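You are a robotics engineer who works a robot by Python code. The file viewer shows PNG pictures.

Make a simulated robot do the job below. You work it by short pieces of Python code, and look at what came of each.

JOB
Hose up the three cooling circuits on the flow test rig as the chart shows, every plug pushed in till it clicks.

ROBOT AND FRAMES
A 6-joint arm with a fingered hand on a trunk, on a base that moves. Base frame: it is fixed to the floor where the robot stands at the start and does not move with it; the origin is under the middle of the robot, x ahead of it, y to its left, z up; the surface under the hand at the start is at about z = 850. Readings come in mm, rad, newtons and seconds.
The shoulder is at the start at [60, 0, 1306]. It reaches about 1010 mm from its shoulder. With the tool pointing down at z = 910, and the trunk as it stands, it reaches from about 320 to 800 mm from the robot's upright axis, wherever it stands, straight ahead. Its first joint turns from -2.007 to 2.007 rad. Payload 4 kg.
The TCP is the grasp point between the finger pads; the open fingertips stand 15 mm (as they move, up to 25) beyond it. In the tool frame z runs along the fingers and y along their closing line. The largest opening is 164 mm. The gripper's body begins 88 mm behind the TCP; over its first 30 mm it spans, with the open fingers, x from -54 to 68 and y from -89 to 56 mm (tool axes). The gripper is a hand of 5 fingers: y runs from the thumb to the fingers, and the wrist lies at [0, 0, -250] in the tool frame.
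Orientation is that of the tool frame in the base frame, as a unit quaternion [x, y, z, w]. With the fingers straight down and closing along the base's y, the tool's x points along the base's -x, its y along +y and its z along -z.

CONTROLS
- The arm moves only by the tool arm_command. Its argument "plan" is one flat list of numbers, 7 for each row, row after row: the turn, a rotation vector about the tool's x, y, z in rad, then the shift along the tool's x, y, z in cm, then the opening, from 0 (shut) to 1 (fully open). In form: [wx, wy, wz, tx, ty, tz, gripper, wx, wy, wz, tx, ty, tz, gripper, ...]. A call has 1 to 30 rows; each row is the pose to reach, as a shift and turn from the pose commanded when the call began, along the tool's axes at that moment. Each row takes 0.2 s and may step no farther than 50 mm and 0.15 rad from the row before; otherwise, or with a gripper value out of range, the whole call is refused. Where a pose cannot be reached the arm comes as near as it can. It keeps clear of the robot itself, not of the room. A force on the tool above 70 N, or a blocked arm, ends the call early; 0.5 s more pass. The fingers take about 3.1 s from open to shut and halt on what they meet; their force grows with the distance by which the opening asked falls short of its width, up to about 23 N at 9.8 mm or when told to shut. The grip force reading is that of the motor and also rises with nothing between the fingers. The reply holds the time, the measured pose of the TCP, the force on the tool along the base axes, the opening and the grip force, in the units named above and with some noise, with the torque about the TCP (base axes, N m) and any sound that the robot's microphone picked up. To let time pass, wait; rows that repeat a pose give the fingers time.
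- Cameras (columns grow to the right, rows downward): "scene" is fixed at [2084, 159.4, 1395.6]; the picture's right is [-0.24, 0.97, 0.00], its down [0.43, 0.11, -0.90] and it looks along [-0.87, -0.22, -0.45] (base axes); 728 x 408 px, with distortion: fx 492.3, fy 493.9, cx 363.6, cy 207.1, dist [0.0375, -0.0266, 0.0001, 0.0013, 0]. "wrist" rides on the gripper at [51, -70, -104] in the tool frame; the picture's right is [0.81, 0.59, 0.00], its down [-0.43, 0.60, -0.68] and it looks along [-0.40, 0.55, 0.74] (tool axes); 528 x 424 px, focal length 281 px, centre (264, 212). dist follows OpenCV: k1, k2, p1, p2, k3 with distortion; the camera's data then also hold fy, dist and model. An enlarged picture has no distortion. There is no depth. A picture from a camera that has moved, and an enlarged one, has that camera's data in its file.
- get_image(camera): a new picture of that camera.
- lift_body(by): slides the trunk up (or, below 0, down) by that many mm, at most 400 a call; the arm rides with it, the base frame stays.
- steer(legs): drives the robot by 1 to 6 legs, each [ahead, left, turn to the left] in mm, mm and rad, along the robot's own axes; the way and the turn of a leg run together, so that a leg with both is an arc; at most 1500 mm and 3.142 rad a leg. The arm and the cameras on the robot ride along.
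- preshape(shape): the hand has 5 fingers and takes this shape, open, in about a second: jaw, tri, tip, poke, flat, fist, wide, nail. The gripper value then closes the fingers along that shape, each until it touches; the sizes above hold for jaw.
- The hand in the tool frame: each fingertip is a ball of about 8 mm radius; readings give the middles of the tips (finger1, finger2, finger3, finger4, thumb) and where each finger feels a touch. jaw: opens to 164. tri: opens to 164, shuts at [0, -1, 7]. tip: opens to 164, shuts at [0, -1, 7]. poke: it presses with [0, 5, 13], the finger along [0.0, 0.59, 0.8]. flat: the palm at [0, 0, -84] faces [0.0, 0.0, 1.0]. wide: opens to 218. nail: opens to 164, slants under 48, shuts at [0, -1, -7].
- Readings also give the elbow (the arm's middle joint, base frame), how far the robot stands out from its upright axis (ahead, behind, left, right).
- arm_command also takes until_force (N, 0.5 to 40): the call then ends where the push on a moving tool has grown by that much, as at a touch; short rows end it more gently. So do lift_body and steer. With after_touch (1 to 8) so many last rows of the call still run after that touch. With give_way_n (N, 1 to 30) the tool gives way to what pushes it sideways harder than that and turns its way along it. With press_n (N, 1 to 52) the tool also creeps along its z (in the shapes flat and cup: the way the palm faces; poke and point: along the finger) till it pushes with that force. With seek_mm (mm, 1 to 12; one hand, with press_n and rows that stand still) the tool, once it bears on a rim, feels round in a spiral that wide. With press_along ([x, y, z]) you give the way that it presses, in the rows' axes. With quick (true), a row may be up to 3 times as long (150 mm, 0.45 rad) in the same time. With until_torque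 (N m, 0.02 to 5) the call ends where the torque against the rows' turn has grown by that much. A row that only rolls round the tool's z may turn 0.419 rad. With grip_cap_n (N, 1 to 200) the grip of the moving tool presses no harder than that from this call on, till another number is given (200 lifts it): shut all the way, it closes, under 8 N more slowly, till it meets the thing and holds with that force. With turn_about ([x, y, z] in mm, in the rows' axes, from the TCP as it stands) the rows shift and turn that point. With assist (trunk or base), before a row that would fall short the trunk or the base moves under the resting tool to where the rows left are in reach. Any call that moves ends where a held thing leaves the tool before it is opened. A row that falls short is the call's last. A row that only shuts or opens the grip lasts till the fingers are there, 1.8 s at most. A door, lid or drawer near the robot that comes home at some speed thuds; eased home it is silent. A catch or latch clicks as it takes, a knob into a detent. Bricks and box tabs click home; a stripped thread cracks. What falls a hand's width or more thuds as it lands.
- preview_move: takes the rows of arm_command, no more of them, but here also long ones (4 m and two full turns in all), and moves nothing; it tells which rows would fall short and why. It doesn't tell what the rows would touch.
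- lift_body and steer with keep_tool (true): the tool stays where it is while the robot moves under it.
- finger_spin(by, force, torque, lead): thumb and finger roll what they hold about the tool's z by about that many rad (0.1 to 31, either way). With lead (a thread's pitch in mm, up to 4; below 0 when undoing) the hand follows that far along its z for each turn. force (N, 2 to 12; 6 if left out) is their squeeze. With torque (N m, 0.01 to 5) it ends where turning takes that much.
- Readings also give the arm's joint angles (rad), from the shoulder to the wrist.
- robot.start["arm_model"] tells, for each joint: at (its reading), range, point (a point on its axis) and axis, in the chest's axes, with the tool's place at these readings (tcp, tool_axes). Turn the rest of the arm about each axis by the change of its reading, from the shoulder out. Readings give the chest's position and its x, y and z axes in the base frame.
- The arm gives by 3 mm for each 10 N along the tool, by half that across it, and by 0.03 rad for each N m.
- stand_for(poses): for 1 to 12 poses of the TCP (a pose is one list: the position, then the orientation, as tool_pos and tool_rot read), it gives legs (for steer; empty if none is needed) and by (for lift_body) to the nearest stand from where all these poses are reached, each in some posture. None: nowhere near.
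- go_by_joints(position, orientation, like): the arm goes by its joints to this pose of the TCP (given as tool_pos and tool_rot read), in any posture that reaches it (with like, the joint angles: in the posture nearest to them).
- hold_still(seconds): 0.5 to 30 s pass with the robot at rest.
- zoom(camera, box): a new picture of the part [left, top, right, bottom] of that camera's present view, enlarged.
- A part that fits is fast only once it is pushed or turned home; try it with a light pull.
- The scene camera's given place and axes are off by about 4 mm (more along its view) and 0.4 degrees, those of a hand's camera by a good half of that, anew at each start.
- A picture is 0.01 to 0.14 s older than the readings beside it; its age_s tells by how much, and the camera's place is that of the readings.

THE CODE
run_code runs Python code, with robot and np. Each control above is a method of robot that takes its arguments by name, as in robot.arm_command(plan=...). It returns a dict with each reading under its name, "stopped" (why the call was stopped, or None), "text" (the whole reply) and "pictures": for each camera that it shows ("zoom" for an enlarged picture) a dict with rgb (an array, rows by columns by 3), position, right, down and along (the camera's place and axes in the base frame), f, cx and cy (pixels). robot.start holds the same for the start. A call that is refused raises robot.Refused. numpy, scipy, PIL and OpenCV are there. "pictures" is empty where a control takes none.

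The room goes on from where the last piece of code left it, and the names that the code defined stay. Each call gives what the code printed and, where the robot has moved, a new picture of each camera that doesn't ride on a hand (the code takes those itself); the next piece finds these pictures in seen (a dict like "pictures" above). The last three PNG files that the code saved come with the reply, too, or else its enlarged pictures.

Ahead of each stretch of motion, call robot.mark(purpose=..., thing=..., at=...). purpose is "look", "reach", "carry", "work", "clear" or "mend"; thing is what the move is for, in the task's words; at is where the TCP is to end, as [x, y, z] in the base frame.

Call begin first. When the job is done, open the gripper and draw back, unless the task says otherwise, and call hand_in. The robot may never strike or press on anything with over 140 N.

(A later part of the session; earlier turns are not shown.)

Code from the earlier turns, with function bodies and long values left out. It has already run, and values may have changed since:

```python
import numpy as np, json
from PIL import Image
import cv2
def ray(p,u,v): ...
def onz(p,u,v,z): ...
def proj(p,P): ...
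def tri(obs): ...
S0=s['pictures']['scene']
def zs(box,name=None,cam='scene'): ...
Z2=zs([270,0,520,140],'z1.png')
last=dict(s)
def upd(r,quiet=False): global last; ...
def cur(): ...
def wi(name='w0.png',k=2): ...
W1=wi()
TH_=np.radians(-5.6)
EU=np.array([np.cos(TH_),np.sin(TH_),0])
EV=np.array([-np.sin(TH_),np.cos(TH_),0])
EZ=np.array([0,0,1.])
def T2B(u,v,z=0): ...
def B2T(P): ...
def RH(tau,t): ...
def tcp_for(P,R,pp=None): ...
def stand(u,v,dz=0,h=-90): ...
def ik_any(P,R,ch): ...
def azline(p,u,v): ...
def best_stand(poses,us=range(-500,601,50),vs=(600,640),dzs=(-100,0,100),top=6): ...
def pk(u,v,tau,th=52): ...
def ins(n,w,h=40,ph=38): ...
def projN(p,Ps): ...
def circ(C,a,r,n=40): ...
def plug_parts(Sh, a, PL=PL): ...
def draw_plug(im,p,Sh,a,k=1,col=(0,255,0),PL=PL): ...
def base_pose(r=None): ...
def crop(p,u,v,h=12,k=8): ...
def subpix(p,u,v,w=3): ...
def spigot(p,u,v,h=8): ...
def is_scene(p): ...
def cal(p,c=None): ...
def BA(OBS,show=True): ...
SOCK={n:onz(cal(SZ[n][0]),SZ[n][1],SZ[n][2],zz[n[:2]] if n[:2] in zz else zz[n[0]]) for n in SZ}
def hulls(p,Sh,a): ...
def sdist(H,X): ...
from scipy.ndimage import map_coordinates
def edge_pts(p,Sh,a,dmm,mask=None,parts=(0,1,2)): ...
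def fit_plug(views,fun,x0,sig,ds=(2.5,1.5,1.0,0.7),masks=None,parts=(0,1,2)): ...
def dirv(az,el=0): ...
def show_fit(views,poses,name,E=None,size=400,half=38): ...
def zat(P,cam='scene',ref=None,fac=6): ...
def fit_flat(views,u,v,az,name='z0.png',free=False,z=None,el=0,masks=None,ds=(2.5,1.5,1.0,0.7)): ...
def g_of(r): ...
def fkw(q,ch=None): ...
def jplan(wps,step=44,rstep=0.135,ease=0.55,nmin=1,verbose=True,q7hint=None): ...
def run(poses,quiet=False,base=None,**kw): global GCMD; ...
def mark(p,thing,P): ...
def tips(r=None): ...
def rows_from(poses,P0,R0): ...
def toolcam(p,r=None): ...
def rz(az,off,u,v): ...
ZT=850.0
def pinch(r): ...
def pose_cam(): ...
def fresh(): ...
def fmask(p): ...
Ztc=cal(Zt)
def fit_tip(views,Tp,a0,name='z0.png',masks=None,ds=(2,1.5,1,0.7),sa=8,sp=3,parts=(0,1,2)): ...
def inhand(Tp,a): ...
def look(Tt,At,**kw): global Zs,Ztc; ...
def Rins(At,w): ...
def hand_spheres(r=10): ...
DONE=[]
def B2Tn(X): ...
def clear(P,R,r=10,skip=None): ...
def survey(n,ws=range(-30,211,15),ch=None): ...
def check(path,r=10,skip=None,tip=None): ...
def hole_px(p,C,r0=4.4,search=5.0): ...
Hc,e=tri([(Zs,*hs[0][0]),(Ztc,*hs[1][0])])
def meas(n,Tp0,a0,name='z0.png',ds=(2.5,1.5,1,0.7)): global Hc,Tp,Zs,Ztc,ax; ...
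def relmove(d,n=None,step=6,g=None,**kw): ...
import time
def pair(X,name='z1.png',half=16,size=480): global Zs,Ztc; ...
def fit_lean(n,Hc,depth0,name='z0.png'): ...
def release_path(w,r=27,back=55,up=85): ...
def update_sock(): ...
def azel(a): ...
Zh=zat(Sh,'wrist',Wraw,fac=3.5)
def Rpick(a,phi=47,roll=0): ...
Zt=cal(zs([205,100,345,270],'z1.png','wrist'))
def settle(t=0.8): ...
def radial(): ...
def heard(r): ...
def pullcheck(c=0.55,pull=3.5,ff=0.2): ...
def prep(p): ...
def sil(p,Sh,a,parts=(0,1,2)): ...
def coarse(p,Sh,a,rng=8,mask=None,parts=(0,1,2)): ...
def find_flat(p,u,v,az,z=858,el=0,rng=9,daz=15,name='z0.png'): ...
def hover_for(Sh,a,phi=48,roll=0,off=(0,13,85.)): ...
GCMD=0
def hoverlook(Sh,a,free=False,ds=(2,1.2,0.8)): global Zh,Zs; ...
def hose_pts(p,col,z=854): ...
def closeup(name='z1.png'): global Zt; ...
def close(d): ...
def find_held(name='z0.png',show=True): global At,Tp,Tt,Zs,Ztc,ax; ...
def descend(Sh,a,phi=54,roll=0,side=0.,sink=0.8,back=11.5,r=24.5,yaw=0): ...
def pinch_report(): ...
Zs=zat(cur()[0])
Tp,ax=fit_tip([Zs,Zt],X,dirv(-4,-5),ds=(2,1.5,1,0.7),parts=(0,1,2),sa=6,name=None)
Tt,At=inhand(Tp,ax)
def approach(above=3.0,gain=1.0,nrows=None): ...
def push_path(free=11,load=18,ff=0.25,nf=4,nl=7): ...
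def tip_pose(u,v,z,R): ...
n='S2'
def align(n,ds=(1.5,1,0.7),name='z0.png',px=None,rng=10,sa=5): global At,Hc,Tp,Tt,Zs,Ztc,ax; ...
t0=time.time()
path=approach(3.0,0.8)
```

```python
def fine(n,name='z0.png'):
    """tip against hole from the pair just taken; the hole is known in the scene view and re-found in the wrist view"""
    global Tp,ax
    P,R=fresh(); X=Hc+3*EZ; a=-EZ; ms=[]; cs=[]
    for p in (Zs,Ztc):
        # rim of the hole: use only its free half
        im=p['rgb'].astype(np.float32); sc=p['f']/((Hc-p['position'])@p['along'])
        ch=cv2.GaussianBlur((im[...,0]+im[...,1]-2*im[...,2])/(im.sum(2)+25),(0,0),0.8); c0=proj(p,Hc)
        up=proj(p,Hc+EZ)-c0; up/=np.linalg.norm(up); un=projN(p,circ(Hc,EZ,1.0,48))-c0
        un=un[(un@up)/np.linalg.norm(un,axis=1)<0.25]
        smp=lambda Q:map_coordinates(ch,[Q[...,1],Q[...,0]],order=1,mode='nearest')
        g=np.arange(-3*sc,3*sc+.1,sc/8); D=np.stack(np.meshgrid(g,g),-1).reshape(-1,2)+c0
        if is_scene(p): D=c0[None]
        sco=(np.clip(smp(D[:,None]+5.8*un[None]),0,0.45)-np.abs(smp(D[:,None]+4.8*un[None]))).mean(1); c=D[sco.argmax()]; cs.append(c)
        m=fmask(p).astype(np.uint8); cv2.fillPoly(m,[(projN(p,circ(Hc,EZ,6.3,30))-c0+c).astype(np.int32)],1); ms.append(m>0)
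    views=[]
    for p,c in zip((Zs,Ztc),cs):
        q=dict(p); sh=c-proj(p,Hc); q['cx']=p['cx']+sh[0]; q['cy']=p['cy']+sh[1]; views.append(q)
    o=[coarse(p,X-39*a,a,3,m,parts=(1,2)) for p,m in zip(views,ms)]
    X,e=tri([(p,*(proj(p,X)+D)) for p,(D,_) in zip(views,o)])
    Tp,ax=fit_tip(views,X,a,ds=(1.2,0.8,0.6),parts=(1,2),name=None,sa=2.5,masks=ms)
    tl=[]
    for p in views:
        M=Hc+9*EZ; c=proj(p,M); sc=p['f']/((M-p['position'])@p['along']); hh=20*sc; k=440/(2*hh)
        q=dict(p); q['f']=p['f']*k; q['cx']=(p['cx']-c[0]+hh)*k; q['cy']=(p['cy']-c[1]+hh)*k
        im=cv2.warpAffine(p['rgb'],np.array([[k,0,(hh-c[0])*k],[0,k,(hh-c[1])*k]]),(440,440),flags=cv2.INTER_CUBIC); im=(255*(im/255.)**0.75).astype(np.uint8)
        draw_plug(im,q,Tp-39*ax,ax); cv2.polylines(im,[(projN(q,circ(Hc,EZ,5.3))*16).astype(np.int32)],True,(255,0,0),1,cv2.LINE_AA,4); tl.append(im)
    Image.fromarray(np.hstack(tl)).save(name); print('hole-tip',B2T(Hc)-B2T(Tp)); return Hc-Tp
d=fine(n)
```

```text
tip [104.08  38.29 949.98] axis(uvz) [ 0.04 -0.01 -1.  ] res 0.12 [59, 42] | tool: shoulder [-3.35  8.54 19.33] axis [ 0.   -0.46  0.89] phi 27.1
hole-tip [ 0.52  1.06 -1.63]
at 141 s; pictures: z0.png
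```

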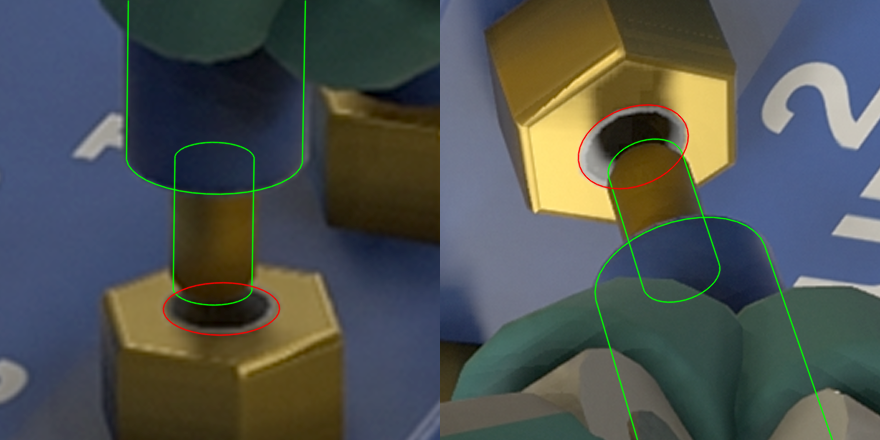

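```python
def push(n,dl=np.zeros(3),free=11,load=18,ff=0.25,lim=30):
    P0,R0=cur(); path=[(P+dl,R,g) for P,R,g in push_path(free,load,ff)]
    if np.linalg.norm(dl)>0.3: 
        upd(robot.arm_command(plan=rows_from([(P0+dl,R0,GCMD)],P0,R0)),True); P0,R0=cur(); path=push_path(free,load,ff)
    r=run(path,until_force=lim,give_way_n=2); print('HEARD',heard(r),'moved',cur()[0]-P0,r['fingertips'],r.get('touch')); pair(Hc+8*EZ,half=28); return r
mark('work','second blue hose plug into SUPPLY 2',cur()[0]-16*EZ)
r=push(n,-0.2*EU+0.8*EV)
```

```text
t 144.5 stop None pos [1244.2, -66.0, 989.7] F [0.2, -2.8, 28.1] T [-0.36, 0.32, 0.0] w 0.0 gf 5.3 q [-0.742, 0.876, 0.0, 1.595, -0.831, 0.602, 1.878]
HEARD [] moved [ -0.6   4.5 -13.5] [[8.1, 2.7, 10.8], [8.5, 13.3, 9.5], [-9.9, 12.1, 7.9], [-10.2, -0.9, 6.5], [0.3, -5.2, 7.6]] [None, [7.2, 11.5, 15.1], [-9.0, 12.4, 17.1], None, None]
at 145 s; pictures: scene, z1.png
```

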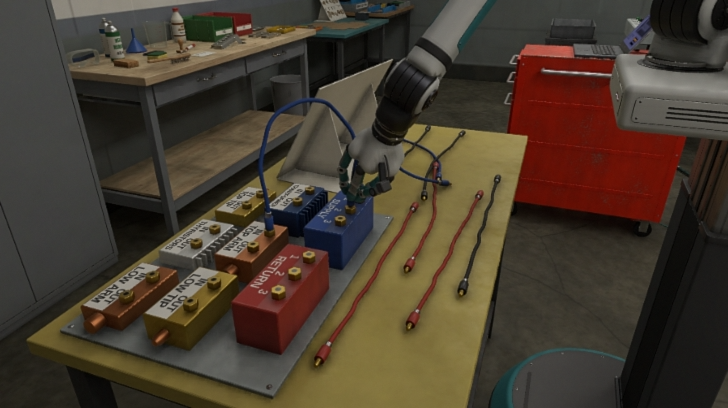

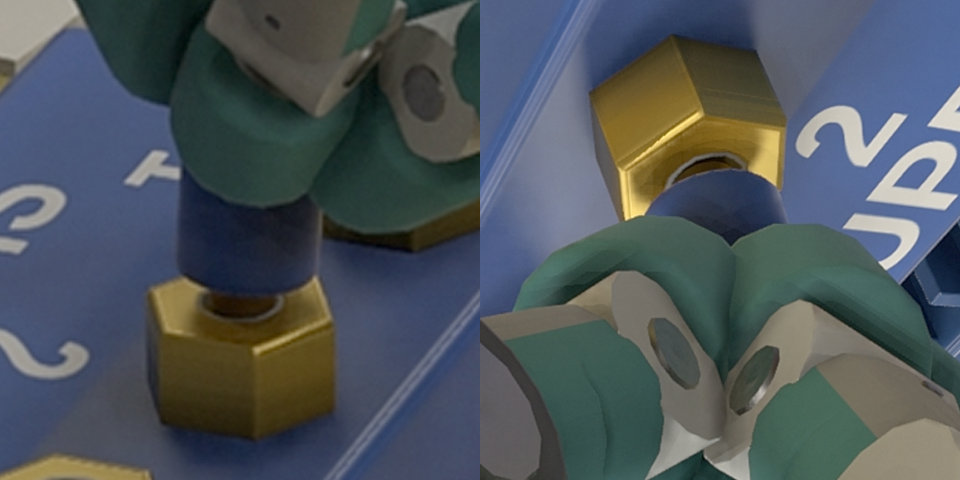

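```python
def ease(down=2.0,k=1.5):
    F=np.array(last['force']); P0=cur()[0]; r=relmove(np.r_[F[:2]*k,-down],3); print('HEARD',heard(r),'moved',cur()[0]-P0); return r
r=ease(); pair(Hc+8*EZ,half=28)
```

```text
t 145.9 stop None pos [1245.9, -68.9, 985.5] F [0.4, 1.1, 23.1] T [-0.19, 0.34, -0.04] w 0.0 gf 5.0 q [-0.74, 0.89, 0.0, 1.578, -0.829, 0.607, 1.873]
HEARD ['heard: snap'] moved [ 1.7 -2.9 -4.2]
at 146 s; pictures: scene, z1.png
```

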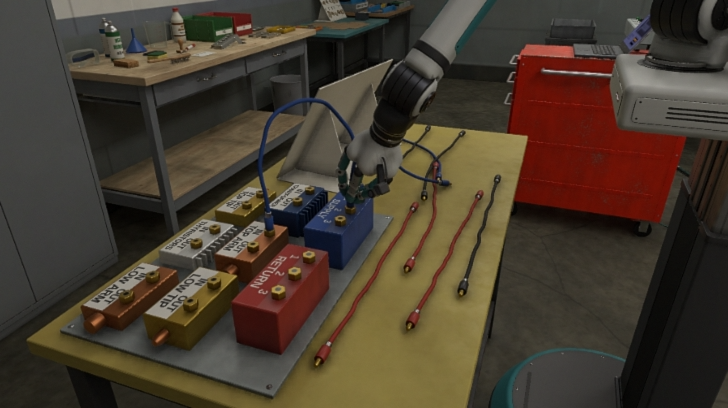

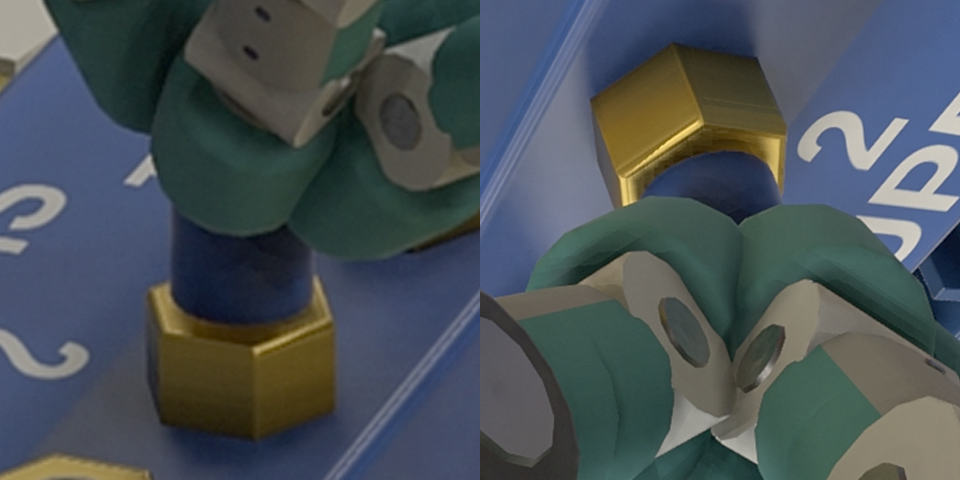

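```python
r=pullcheck(c=0.52,ff=0.05); pair(Hc+8*EZ,half=28,name='z0.png')
DONE.append(n)
def release(n,w,r=25,back=60,up=55,thing=''):
    path=release_path(w,r,back,up); check(path,skip=n); mark('clear',thing,path[-1][0]); return run(path,grip_cap_n=200)
r=release(n,72,back=75,up=60,thing='blue hose plug in SUPPLY 2'); settle(1.5)
Zo=zs([300,90,500,230],'z1.png'); W5=cal(wi())
```

```text
t 146.9 stop None pos [1245.2, -70.0, 987.1] F [4.0, -1.0, -0.7] T [-0.01, -0.04, 0.04] w 0.0 gf 4.7 q [-0.733, 0.874, 0.0, 1.59, -0.801, 0.6, 1.841]
moved [-0.7 -1.1  1.6] []
min clearance (19, 'S1*') at row 1 of 6
t 148.6 stop None pos [1273.5, -2.0, 1050.3] F [0.0, 0.3, 0.3] T [0.01, -0.01, -0.04] w 31.2 gf 0.1 q [-0.848, 0.682, 0.0, 1.749, -0.75, 0.679, 1.89]
at 149 s; pictures: scene, z0.png, z1.png, w0.png
```

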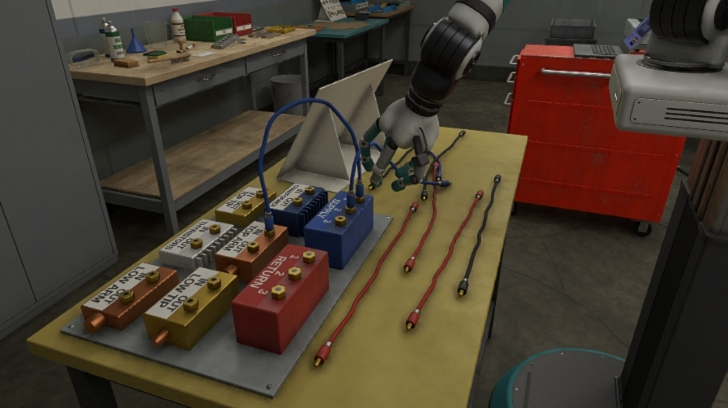

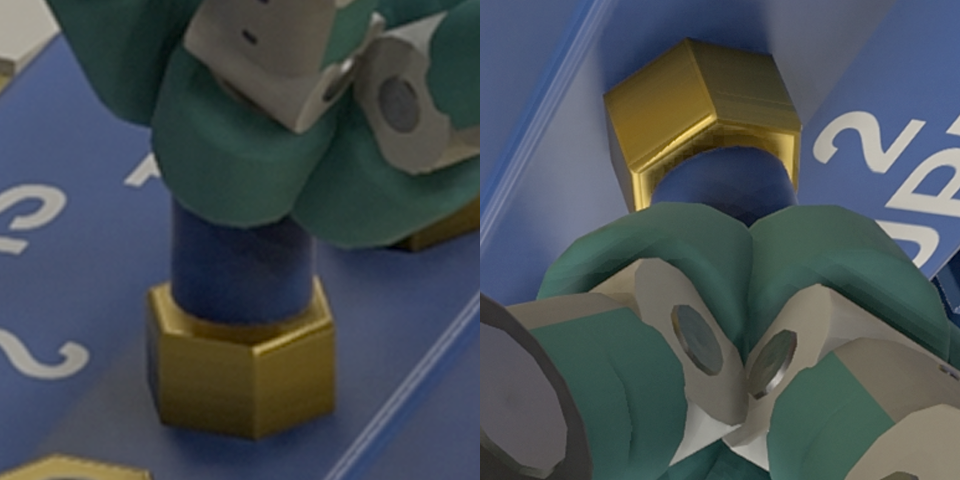

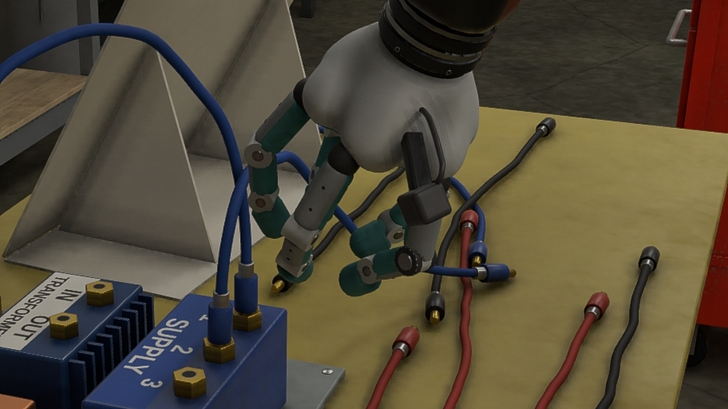

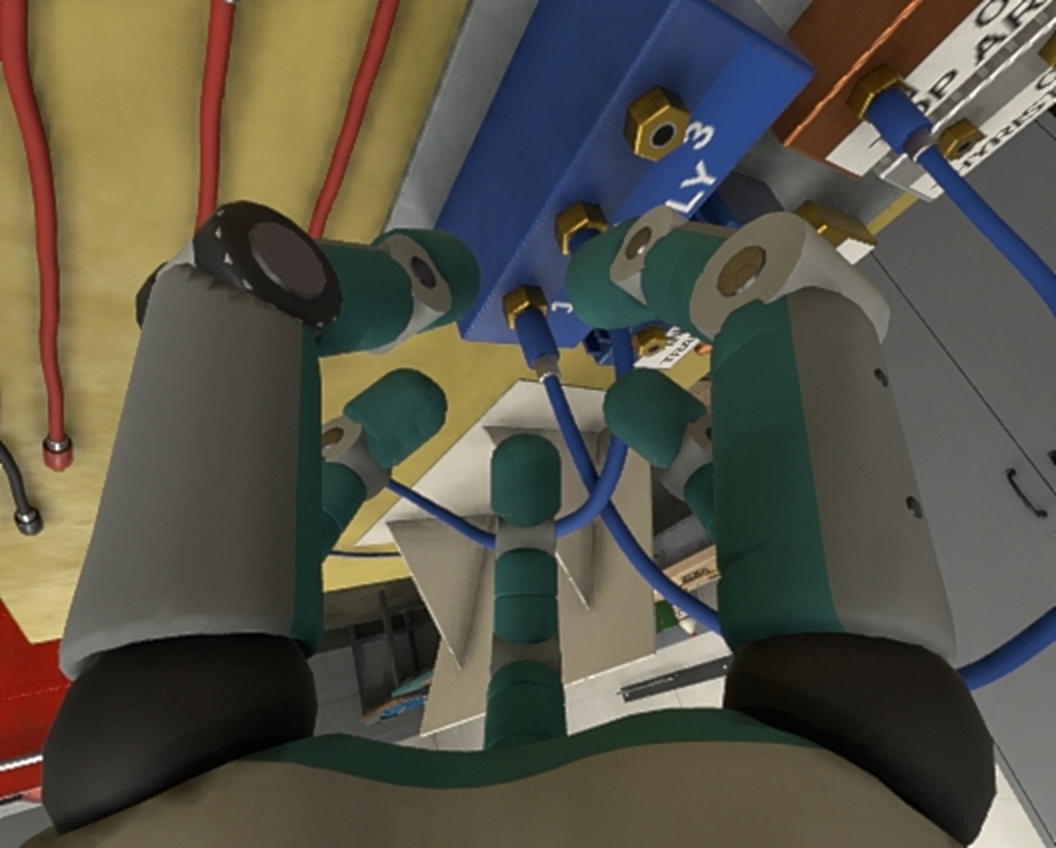

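```python
c=onz(cal(S0),446,184,860); v1=zat(c); Image.fromarray(v1['rgb']).save('z1.png'); print(B2T(c))
def rest_z(el):
    """height of the shoulder when the plug rests nose down by -el on the table"""
    e=np.radians(-el); return ZT+max(26*np.sin(e)+8*np.cos(e),38*np.sin(e)+3.3*np.cos(e),8)
def find_rest(p,u,v,az,daz=24,els=(0,-6,-12,-18,-24,-32),rng=10,name='z0.png',extra=[]):
    res=[]; m=fmask(p)
    for el in els:
        for da in np.arange(-daz,daz+.1,6):
            a=dirv(az+da,el); M=T2B(u,v,0); z=rest_z(el); M=onz(p,*proj(p,T2B(u,v,862)),z+13*a[2]); Sh=M-13*a
            D,sco=coarse(p,Sh,a,rng,m); res.append((sco,onz(p,*(proj(p,Sh)+D),z),az+da,el))
    res.sort(key=lambda x:-x[0]); fun=lambda x,i:(T2B(x[0],x[1],rest_z(x[3])+x[4]),dirv(x[2],x[3])); out=[]
    for sco,Sh,a_,e_ in res[:3]:
        t=B2T(Sh); x,e,E=fit_plug([p]+extra,fun,[t[0],t[1],a_,e_,0],np.array([3,3,6,5,0.3]),masks=[m]+[fmask(q) for q in extra],ds=(1.2,0.8)); out.append((coarse(p,*fun(x,0),0.1,m)[1],x))
    out.sort(key=lambda x:-x[0]); x=out[0][1]; print('rest fits',[(round(o[0],2),o[1].round(1).tolist()) for o in out])
    Sh,a=fun(x,0); show_fit([p]+extra,[(Sh,a)]*(1+len(extra)),name); return Sh,a
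t=B2T(c); Sh,a=find_rest(v1,t[0],t[1],140,daz=30)
```

```text
[-268.56  163.07  860.  ]
rest fits [(2.04, [-257.0, 150.7, 145.7, -13.6, 0.0]), (1.91, [-257.1, 150.1, 144.4, -13.9, 0.0]), (1.74, [-254.3, 156.8, 165.9, -18.0, 0.1])]
at 149 s; pictures: z1.png, z0.png
```

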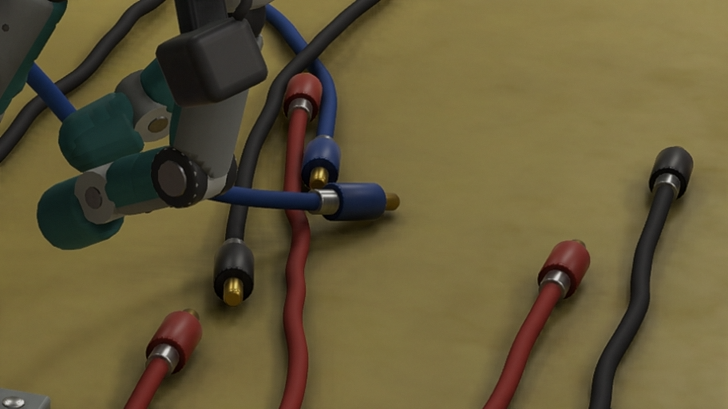

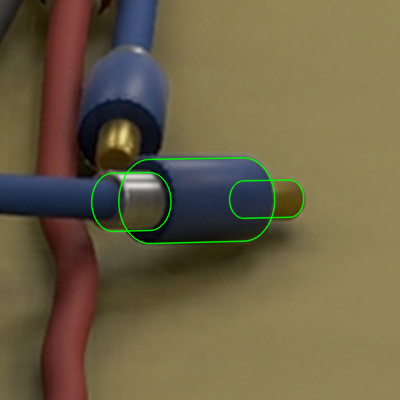

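```python
Ph,Rp=hover_for(Sh,a,48,off=(0,12,80.))
path=jplan([(T2B(10,205,1075),RH(105,-3),g_of(38)),(Ph+55*EZ+15*EV,Rp,g_of(45)),(Ph,Rp,g_of(45))])
check(path); print(np.array([B2T(P) for P,R,g in path])[::2])
mark('reach','second blue hose, second plug',Ph)
r=run(path); settle(); fresh()
def hover2(Sh,a,name='z0.png'):
    global Zh,Zs
    Wr=wi(); Zh=zat(Sh+a*10,'wrist',Wr,fac=3.5); Zs=zat(Sh+a*10); t=B2T(Sh+13*a); az,el=azel(a)
    c=onz(Zh,*proj(Zh,Sh+13*a),862); t=B2T(c)
    S2_,a2=find_rest(Zh,t[0],t[1],az,daz=18,els=sorted(set([min(0,el+8),el,el-8])),name=None)
    S3_,a3=fit_tip([Zs,Zh],S2_+39*a2,a2,ds=(2,1.2,0.8),name=name,sa=4,sp=2); print('single view',B2T(S2_),azel(a2),'two views',B2T(S3_-39*a3),azel(a3)); return S2_,a2,S3_-39*a3,a3
S2_,a2,S3_,a3=hover2(Sh,a)
```

```text
rows 18 joint margins [1.11 0.69 0.46 2.15 0.45 1.15] q end [-0.18  0.91  0.    1.71 -0.44  0.93 -0.47]
min clearance (58, 'table') at row 18 of 18
[[ 130.86  132.35 1052.41]
 [ 107.21  198.26 1066.34]
 [  73.49  230.26 1074.65]
 [  36.92  220.17 1075.33]
 [  -4.67  198.45 1073.32]
 [ -69.48  180.12 1059.71]
 [-142.56  167.36 1042.73]
 [-218.23  156.65 1015.56]
 [-235.08  137.67  950.34]]
t 152.9 stop None pos [909.5, 47.0, 936.1] F [-0.4, 0.8, 0.1] T [-0.03, 0.02, 0.02] w 73.4 gf 0.0 q [-0.192, 0.92, 0.0, 1.7, -0.438, 0.934, -0.473]
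rest fits [(2.33, [-258.2, 149.3, 143.7, -19.3, 2.3]), (2.33, [-258.2, 149.3, 144.0, -19.6, 2.3]), (2.3, [-258.1, 149.2, 143.9, -19.0, 2.6])]
Traceback (most recent call last):
  File "code88", line 13, in <module>
    S2_,a2,S3_,a3=hover2(Sh,a)
                  ~~~~~~^^^^^^
  File "code88", line 11, in hover2
    S2_,a2=find_rest(Zh,t[0],t[1],az,daz=18,els=sorted(set([min(0,el+8),el,el-8])),name=None)
           ~~~~~~~~~^^^^^^^^^^^^^^^^^^^^^^^^^^^^^^^^^^^^^^^^^^^^^^^^^^^^^^^^^^^^^^^^^^^^^^^^^
  File "code87", line 16, in find_rest
    Sh,a=fun(x,0); show_fit([p]+extra,[(Sh,a)]*(1+len(extra)),name); return Sh,a
                   ~~~~~~~~^^^^^^^^^^^^^^^^^^^^^^^^^^^^^^^^^^^^^^^^
  File "code19", line 64, in show_fit
    Image.fromarray(np.hstack(tl)).save(name)
    ~~~~~~~~~~~~~~~~~~~~~~~~~~~~~~~~~~~^^^^^^
ValueError: unknown file extension:
at 153 s; pictures: scene, w0.png
```

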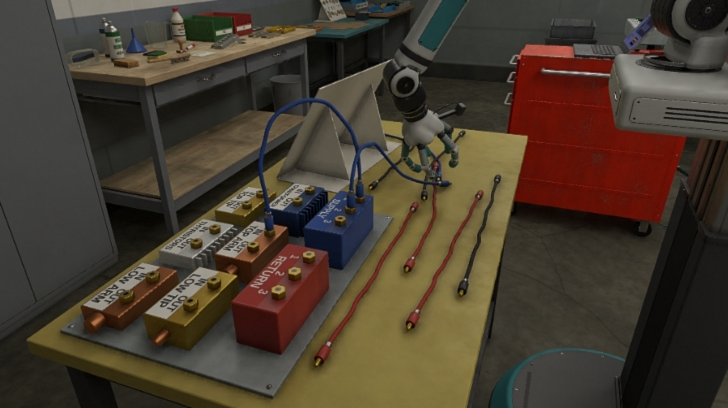

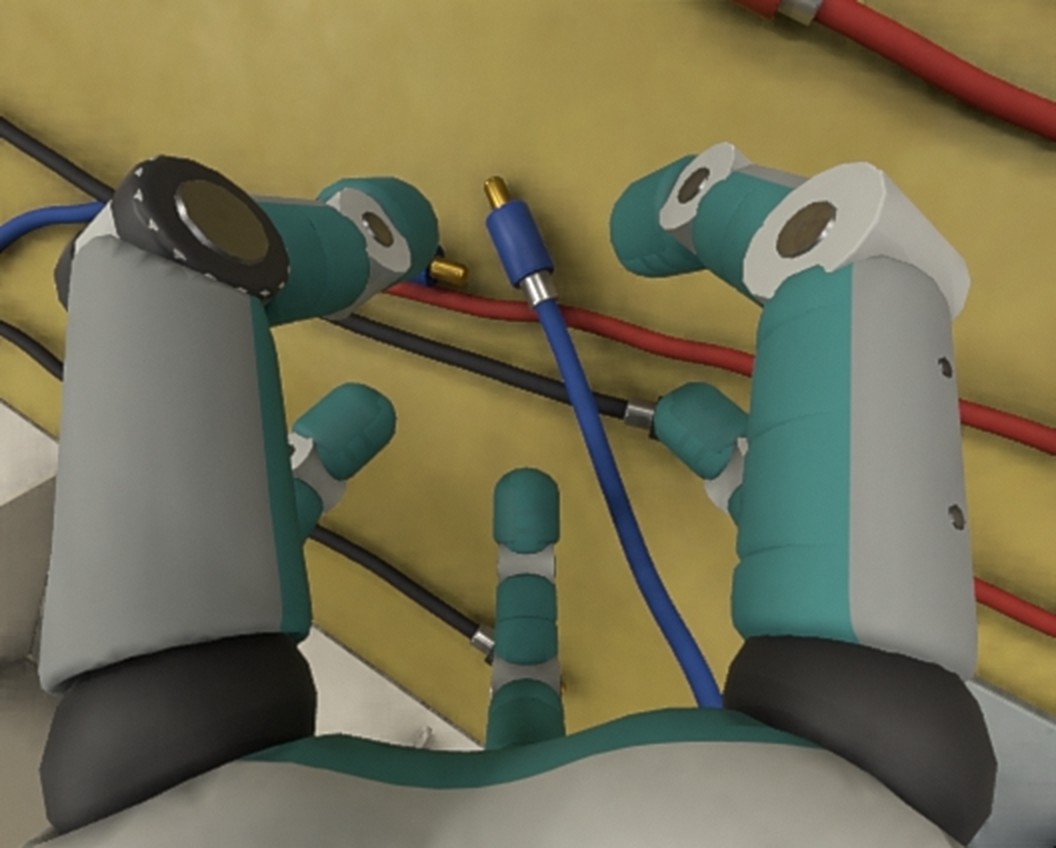

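```python
_show_fit=show_fit
def show_fit(views,poses,name,**k):
    if name: _show_fit(views,poses,name,**k)
S2_,a2,S3_,a3=hover2(Sh,a)
Wr=cal(robot.get_image(camera='wrist')['pictures']['wrist']); X=hose_pts(Wr,'red')
for u in (-275,-260,-245,-230,-215):
    m=(abs(X[:,0]-u)<3)&(X[:,1]>110)&(X[:,1]<170); print(u,X[m,1].mean().round(1) if m.any() else None)
```

```text
rest fits [(2.32, [-258.3, 149.3, 144.1, -19.7, 2.3]), (2.3, [-258.1, 149.2, 143.9, -18.9, 2.5]), (2.29, [-258.1, 149.2, 143.5, -18.7, 2.6])]
tip [-288.55  171.17  853.69] axis(uvz) [-0.76  0.57 -0.31] res 0.23 [94, 138] | tool: shoulder [-2.4   8.03 76.63] axis [ 0.04 -0.68  0.73] phi 42.9
single view [-258.25  149.34  868.57] (np.float64(144.11096658735582), np.float64(-19.672553077563776)) two views [-258.93  148.97  865.97] (np.float64(143.14311506429695), np.float64(-18.356798220365313))
-275 128.3
-260 133.0
-245 140.1
-230 142.1
-215 143.8
at 153 s; pictures: w0.png, z0.png
```

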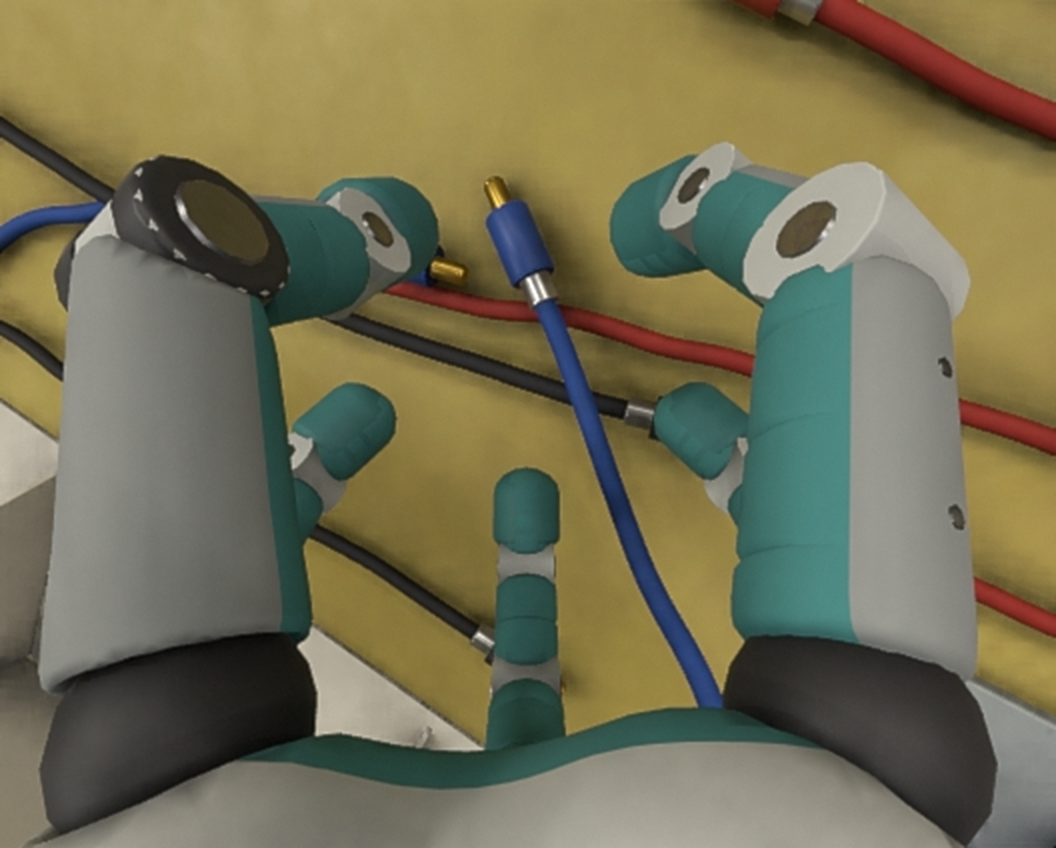

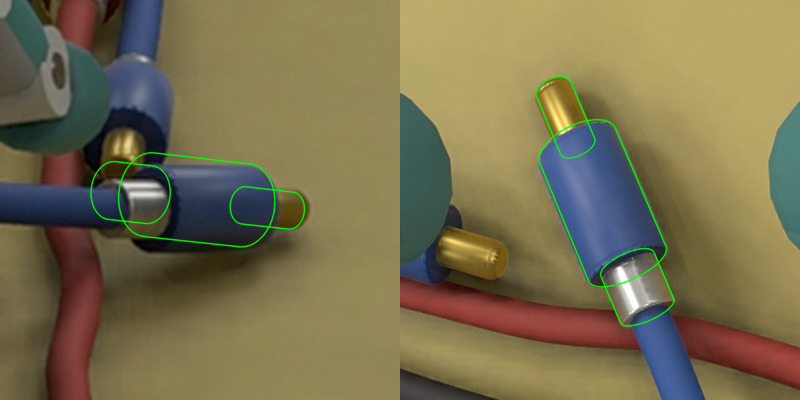

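```python
Sh=onz(Zh,*proj(Zh,S2_),864.8); a=dirv(143.5,-16.5); print(B2T(Sh))
path,nn=descend(Sh,a,phi=48,sink=2.2,back=12); mark('reach','second blue hose, second plug',path[-1][0])
r=run(path+[path[-1]]); print(r['fingertips'],r.get('touch'),[B2T(t) for t in tips()[1:3]]); settle(); fresh(); closeup()
Zs=zat(Sh); Image.fromarray(Zs['rgb']).save('z2.png')
Tp,ax=fit_tip([Zs,Zt],Sh+39*a,a,ds=(2.5,1.5,1,0.7),sa=3,sp=2); Tt,At=inhand(Tp,ax); pinch_report()
```

```text
[-259.11  148.67  864.8 ]
t 154.6 stop None pos [882.2, 69.9, 880.1] F [0.4, 0.0, 0.6] T [0.0, -0.03, 0.02] w 33.2 gf 0.0 q [-0.117, 0.997, 0.0, 1.747, -0.476, 0.761, -0.428]
[[23.6, -7.6, 5.5], [13.3, 20.5, 6.4], [-14.0, 19.4, 6.2], [-23.5, -7.9, 6.4], [-0.1, -24.8, 6.4]] None [array([-242.26,  156.75,  865.49]), array([-259.39,  135.48,  866.25])]
tip [-289.54  172.12  853.44] axis(uvz) [-0.77  0.58 -0.26] res 0.08 [58, 114] | tool: shoulder [-0.23 12.51 11.76] axis [-0.   -0.76  0.65] phi 49.6
spacing 27.3 behind shoulder 9.2 axis outside pinch by -0.7 side 0.1
at 155 s; pictures: scene, z1.png, z2.png, z0.png
```

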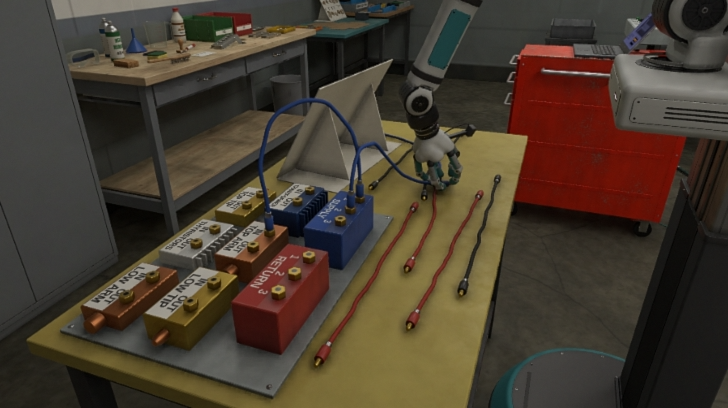

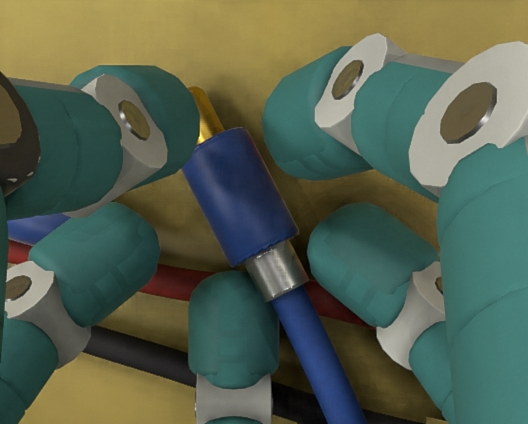

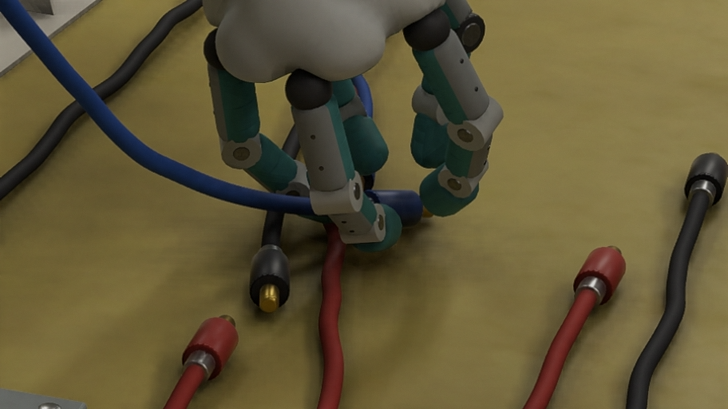

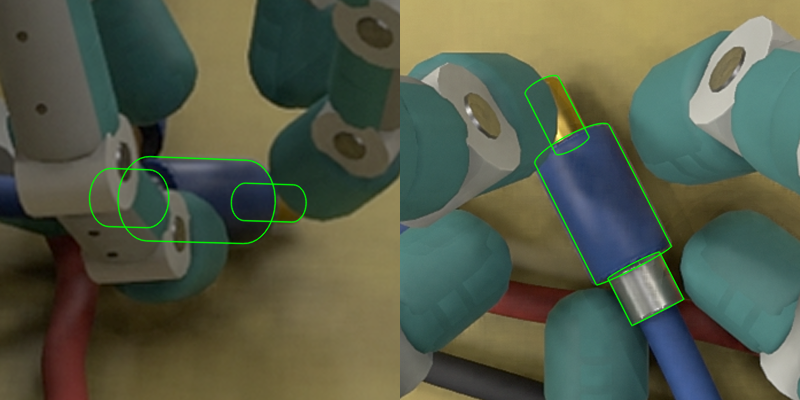

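```python
def pinch1(d):
    P0,R0=cur(); r=run([(P0+d*0.7,R0,g_of(21)),(P0+d,R0,g_of(16.5)),(P0+d,R0,g_of(16.5))],grip_cap_n=3); print(r['fingertips'],r.get('touch')); return r
def lift2(dirn=np.zeros(3),h=48):
    P0,R0=cur(); W=[(2,16.5),(7,16.5),(15,16.5),(24,14),(32,12),(39,10.5),(45,9),(48,9)]
    r=run([(P0+(EZ+dirn*min(1,z/20))*z*h/48,R0,g_of(rr)) for z,rr in W],grip_cap_n=8); print(r['fingertips'],r.get('touch')); return r
r=pinch1(2.2*nn-1.5*a); closeup('z2.png')
f=np.array(r['fingertips']); sp=np.linalg.norm(f[1]-f[2]); print('spacing',sp)
mark('carry','second blue hose, second plug',cur()[0]+48*EZ)
r=lift2(-0.4*dirv(143.5)); settle(2); closeup(); find_held(); pinch_report()
```

```text
t 156.5 stop None pos [883.5, 67.1, 877.5] F [-0.5, 0.2, 0.3] T [0.0, 0.01, -0.02] w 16.9 gf 0.0 q [-0.12, 1.004, 0.0, 1.737, -0.475, 0.764, -0.428]
[[14.5, -5.1, 6.0], [11.4, 13.9, 7.0], [-11.9, 12.2, 6.8], [-15.0, -5.1, 5.7], [-0.2, -15.7, 6.9]] None
spacing 23.362790929167687
t 158.9 stop None pos [896.6, 56.5, 925.0] F [-0.2, 0.5, 0.5] T [-0.02, -0.01, 0.02] w 0.3 gf 7.8 q [-0.147, 0.906, 0.0, 1.754, -0.426, 0.84, -0.463]
[[8.3, -1.1, 10.9], [14.4, 10.5, 10.3], [-6.4, 9.3, 11.9], [-9.9, -2.3, 11.2], [-0.3, -8.5, 11.7]] None
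coarse 48 -8 1.11 0.91 e 2.3
tip [-282.12  148.35  896.61] axis(uvz) [-0.84  0.35 -0.41] res 0.2 [12, 46] | tool: shoulder [-8.01  6.16 10.31] axis [-0.22 -0.62  0.75] phi 39.7
spacing 20.9 behind shoulder 4.4 axis outside pinch by -3.4 side -11.1
at 162 s; pictures: scene, z2.png, z1.png, z0.png
```

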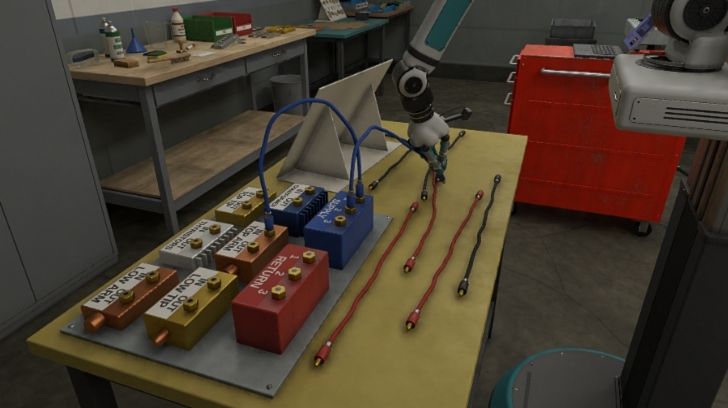

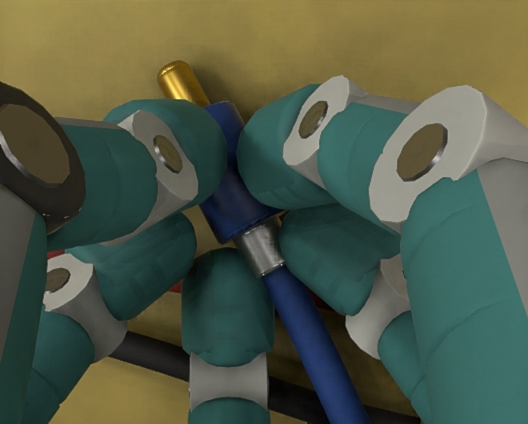

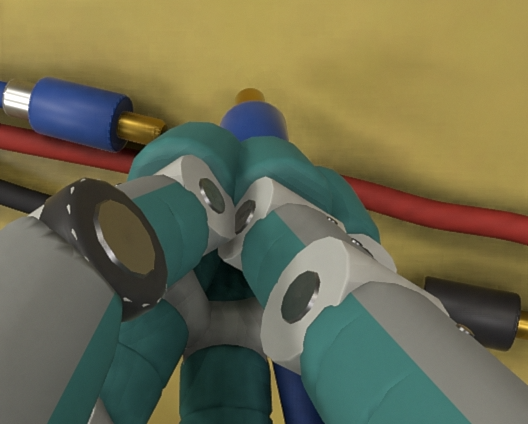

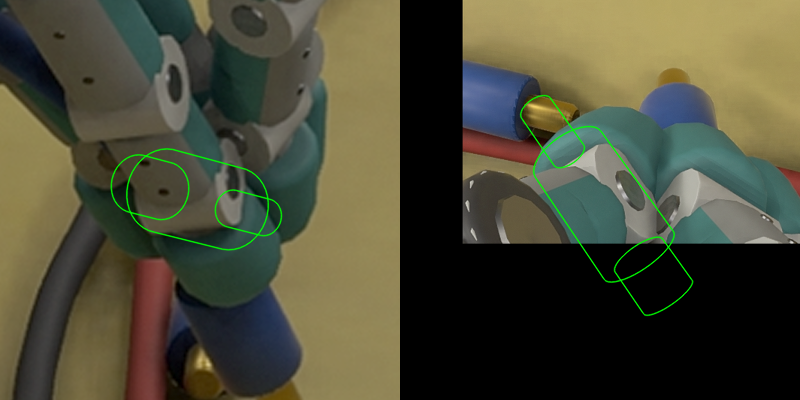

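```python
def find_held(name='z0.png',phs=range(-4,58,5),yaws=(-16,-8,0,8,16)):
    global Zs,Ztc,Tp,ax,Tt,At
    P,R=fresh(); f=np.array(last['fingertips']); m=(f[1]+f[2])/2
    Ztc=cal(zs([195,85,335,197],None,'wrist')); Zs=zat(P+R.apply([0,0,35])); V=(Zs,Ztc); ms=[fmask(p) for p in V]; res=[]
    for ph in phs:
        for yaw in yaws:
            at=np.array([np.sin(np.radians(yaw)),-np.sin(np.radians(ph)),np.cos(np.radians(ph))]); at/=np.linalg.norm(at)
            Sh=P+R.apply(m+10*at); a=R.apply(at)
            o=[coarse(p,Sh,a,4.8,mm,parts=(1,2)) for p,mm in zip(V,ms)]
            X,e=tri([(p,*(proj(p,Sh+39*a)+D)) for p,(D,_) in zip(V,o)])
            res.append((o[0][1]+o[1][1]-0.15*e[0]-0.02*np.linalg.norm(X-Sh-39*a),X,a,ph,yaw,e[0]))
    res.sort(key=lambda x:-x[0]); sco,X,a,ph,yaw,e=res[0]; print('coarse',ph,yaw,round(sco,2),'e',round(e,1))
    Tp,ax=fit_tip(list(V),X,a,ds=(1.5,1,0.7),parts=(1,2),sa=5,name=name); Tt,At=inhand(Tp,ax); pinch_report()
find_held()
Image.fromarray(Zs['rgb']).save('z1.png')
```

```text
coarse 6 0 3.22 e 0.2
tip [-263.69  158.27  865.18] axis(uvz) [-0.44  0.31 -0.84] res 0.12 [87, 33] | tool: shoulder [ 3.04  8.32 25.56] axis [-0.02 -0.13  0.99] phi 7.4
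spacing 20.9 behind shoulder 14.6 axis outside pinch by 0.3 side -0.7
at 164 s; pictures: z0.png, z1.png
```

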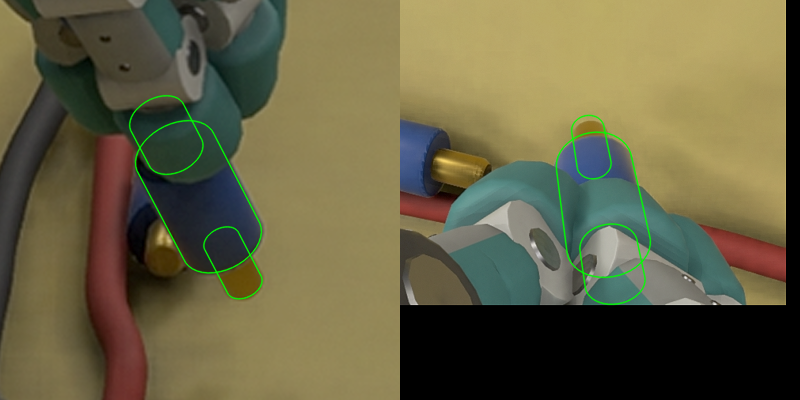

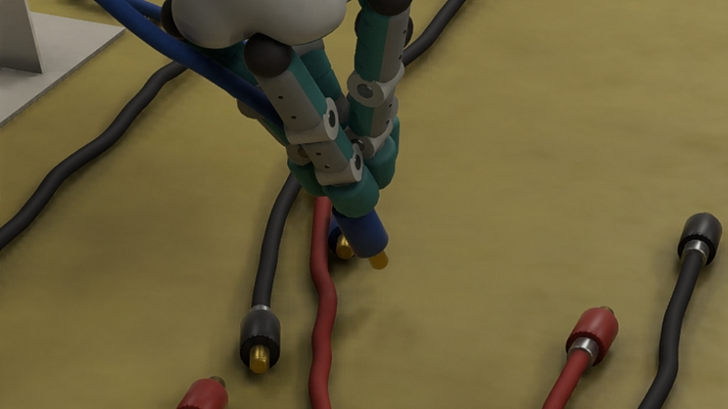

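```python
n='THi'
def seat(n,w,h=-13): R=Rins(At,w); return SOCK[n]+h*EZ-R.apply(Tt),R
for w in (200,230,250):
    P,R=seat(n,w); print(w,clear(P,R,skip=n))
    for x in best_stand([seat(n,w),seat(n,w,60),seat(n,w,200)],us=(50,120,190),vs=(520,545,570),dzs=(0,80,150),top=4): print('  ',x)
print(last['trunk travel left (down, up)'],B2T(last['chest position']))
Zc=zs([560,20,728,408],'z1.png')
```

```text
200 (44, 'TH')
   (0.31, 120, 520, 150, [0.38, 0.42, 0.31])
   (0.3, 50, 520, 150, [0.3, 0.4, 0.3])
   (0.3, 190, 520, 150, [0.37, 0.4, 0.3])
   (0.22, 120, 520, 80, [0.42, 0.38, 0.22])
230 (44, 'TH')
   (0.1, 120, 520, 80, [0.26, 0.25, 0.1])
   (0.09, 190, 520, 80, [0.26, 0.25, 0.09])
   (0.07, 50, 520, 80, [0.19, 0.22, 0.07])
   (-0.04, 120, 520, 0, [0.24, 0.18, -0.04])
250 (44, 'TH')
   (0.05, 190, 520, 80, [0.18, 0.19, 0.05])
   (0.04, 120, 520, 80, [0.16, 0.18, 0.04])
   (-0.09, 190, 520, 0, [0.19, 0.13, -0.09])
   (-0.1, 120, 520, 0, [0.18, 0.12, -0.1])
[-834.0, 156.0] [-221.67  658.17 1306.3 ]
at 166 s; pictures: z1.png
```

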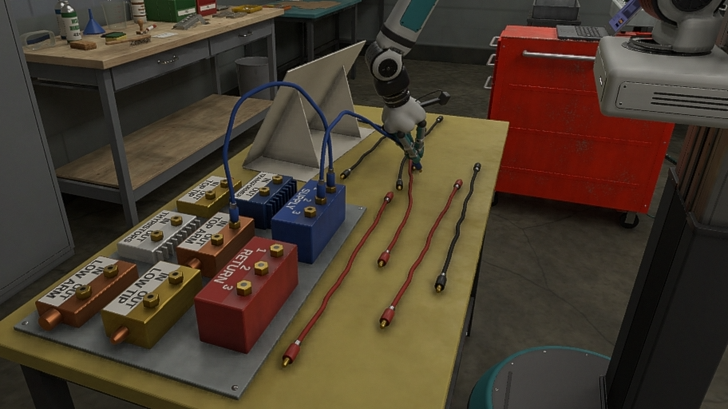

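```python
def onu(p,u,v,u0):
    o,d=ray(p,u,v); t=(u0-B2T(o)[0])/(d@EU); return B2T(o+t*d)
Sc=cal(S0)
for uu in (-222+100,-222+140,-222-140): print(uu,'column front',onu(Sc,688,177,uu),onu(Sc,622,380,uu),'chest front',onu(Sc,615,125,uu+40),onu(Sc,612,60,uu+40))
print('base rim top',[B2T(onz(Sc,*p,z)) for z in (200,260) for p in [(490,405)]])
print(onu(cal(Z2),430,238,-1130+120),onu(cal(Z2),634,246,-1130+120),onu(cal(Z2),444,105,-1130+150),onu(cal(Z2),708,110,-1130+150))
Zc=zs([600,150,728,408],'z1.png')
```

```text
-122 column front [-122.    650.66 1012.55] [-122.    649.62  481.2 ] chest front [ -82.    499.63 1111.54] [ -82.    469.78 1227.51]
-82 column front [ -82.    639.83 1027.14] [-82.   638.83 516.12] chest front [ -42.    494.38 1122.78] [ -42.    465.71 1234.14]
-362 column front [-362.    715.61  924.97] [-362.    714.34  271.68] chest front [-322.    531.13 1044.1 ] [-322.    494.15 1187.75]
base rim top [array([-197.74,  360.45,  200.  ]), array([-141.39,  360.81,  260.  ])]
[-1010.    -112.61   948.36] [-1010.     160.93   959.82] [-980.    -95.67 1126.7 ] [-980.    233.41 1137.24]
at 168 s; pictures: z1.png
```

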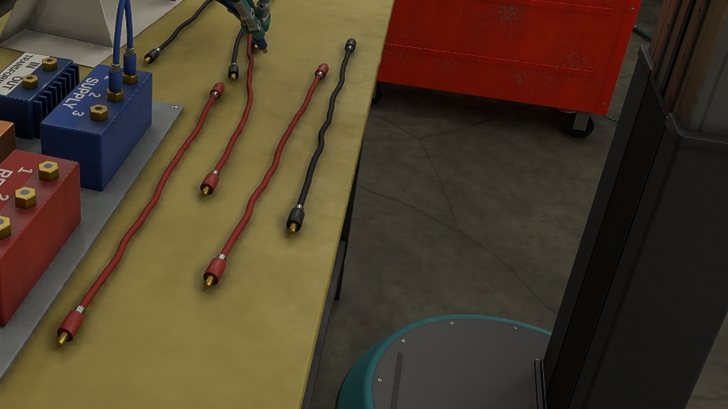

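```python
def goto_stand(u0,v0,keep=False,**kw):
    c,h=base_pose(); hT=TH_-np.pi/2; d=T2B(u0,v0)[:2]-c; hm=(h+hT)/2
    leg=[float(d@[np.cos(hm),np.sin(hm)]),float(d@[-np.sin(hm),np.cos(hm)]),float(hT-h) if abs(hT-h)>0.02 else 0.0]
    r=upd(robot.steer(legs=[leg],keep_tool=True,**kw) if keep else robot.steer(legs=[leg],**kw)); print('leg',np.round(leg,2),'now',B2T(r['chest position']),round(np.degrees(base_pose()[1]-TH_),1),heard(r)); return r
mark('carry','second blue hose, second plug to THYRISTORS IN',cur()[0]+120*EZ)
r=upd(robot.lift_body(by=120))
r=goto_stand(110,520,keep=True); print(r['fingertips'])
settle(); find_held(phs=range(-4,20,5),yaws=(-8,0,8))
```

```text
t 170.3 stop None pos [898.5, 55.0, 1044.0] F [-0.2, 0.1, -0.2] T [-0.01, -0.01, -0.01] w 0.3 gf 7.9 q [-0.147, 0.909, 0.0, 1.754, -0.428, 0.84, -0.461]
t 175.7 stop stopped in leg 1: the robot was blocked (the scanner: something stands in the base's way); the commanded pose is now the measured one pos [899.6, 54.6, 1045.8] F [-0.6, -0.2, -0.3] T [0.01, -0.03, 0.0] w 0.3 gf 8.7 q [0.049, 0.845, 0.0, 1.904, -0.569, 0.726, -0.501]
leg [134.28 332.48   0.03] now [-124.68  618.95 1425.5 ] -90.9 []
[[5.8, 0.7, 9.9], [9.7, 8.7, 13.0], [-9.3, 8.2, 12.0], [-8.3, -1.6, 9.9], [-0.8, -9.6, 10.2]]
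coarse 6 0 3.55 e 0.1
tip [-261.72  157.05  985.13] axis(uvz) [-0.46  0.31 -0.84] res 0.12 [97, 38] | tool: shoulder [ 3.07  9.14 24.47] axis [-0.02 -0.14  0.99] phi 7.9
spacing 19.0 behind shoulder 11.7 axis outside pinch by 2.3 side 3.1
at 177 s; pictures: scene, z0.png
```

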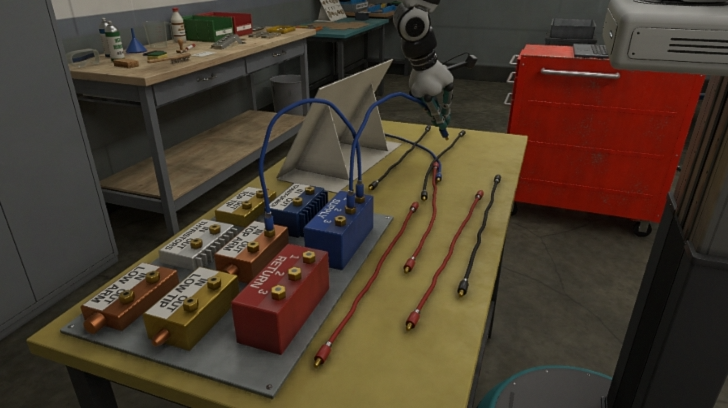

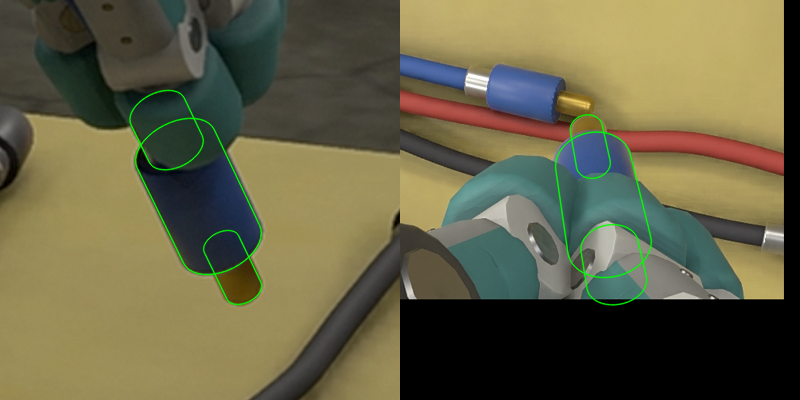

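```python
print('W1 foot',[B2T(onz(cal(W1),u/2,v/2,z)) for z in (0,150) for u,v in [(268,182),(247,232),(255,222),(328,287)]])
Zc=zs([440,260,600,408],'z0.png')
im=(255*(Zc['rgb']/255.)**0.5).astype(np.uint8); Image.fromarray(im).save('z0.png')
Zd=zs([0,320,160,408]); Image.fromarray((255*(Zd['rgb']/255.)**0.5).astype(np.uint8)).save('z1.png')
Image.fromarray((255*(cv2.resize(W1['rgb'][:200,60:460],None,fx=2.5,fy=2.5,interpolation=cv2.INTER_CUBIC)/255.)**0.5).astype(np.uint8)).save('z2.png')
```

```text
W1 foot [array([ 475.96, -291.23,    0.  ]), array([ 677.26, -230.98,    0.  ]), array([ 624.34, -237.9 ,    0.  ]), array([650.04,  35.12,   0.  ]), array([ 340.19, -322.95,  150.  ]), array([ 517.92, -269.75,  150.  ]), array([ 471.2 , -275.86,  150.  ]), array([493.89, -34.81, 150.  ])]
at 180 s; pictures: z0.png, z1.png, z2.png
```

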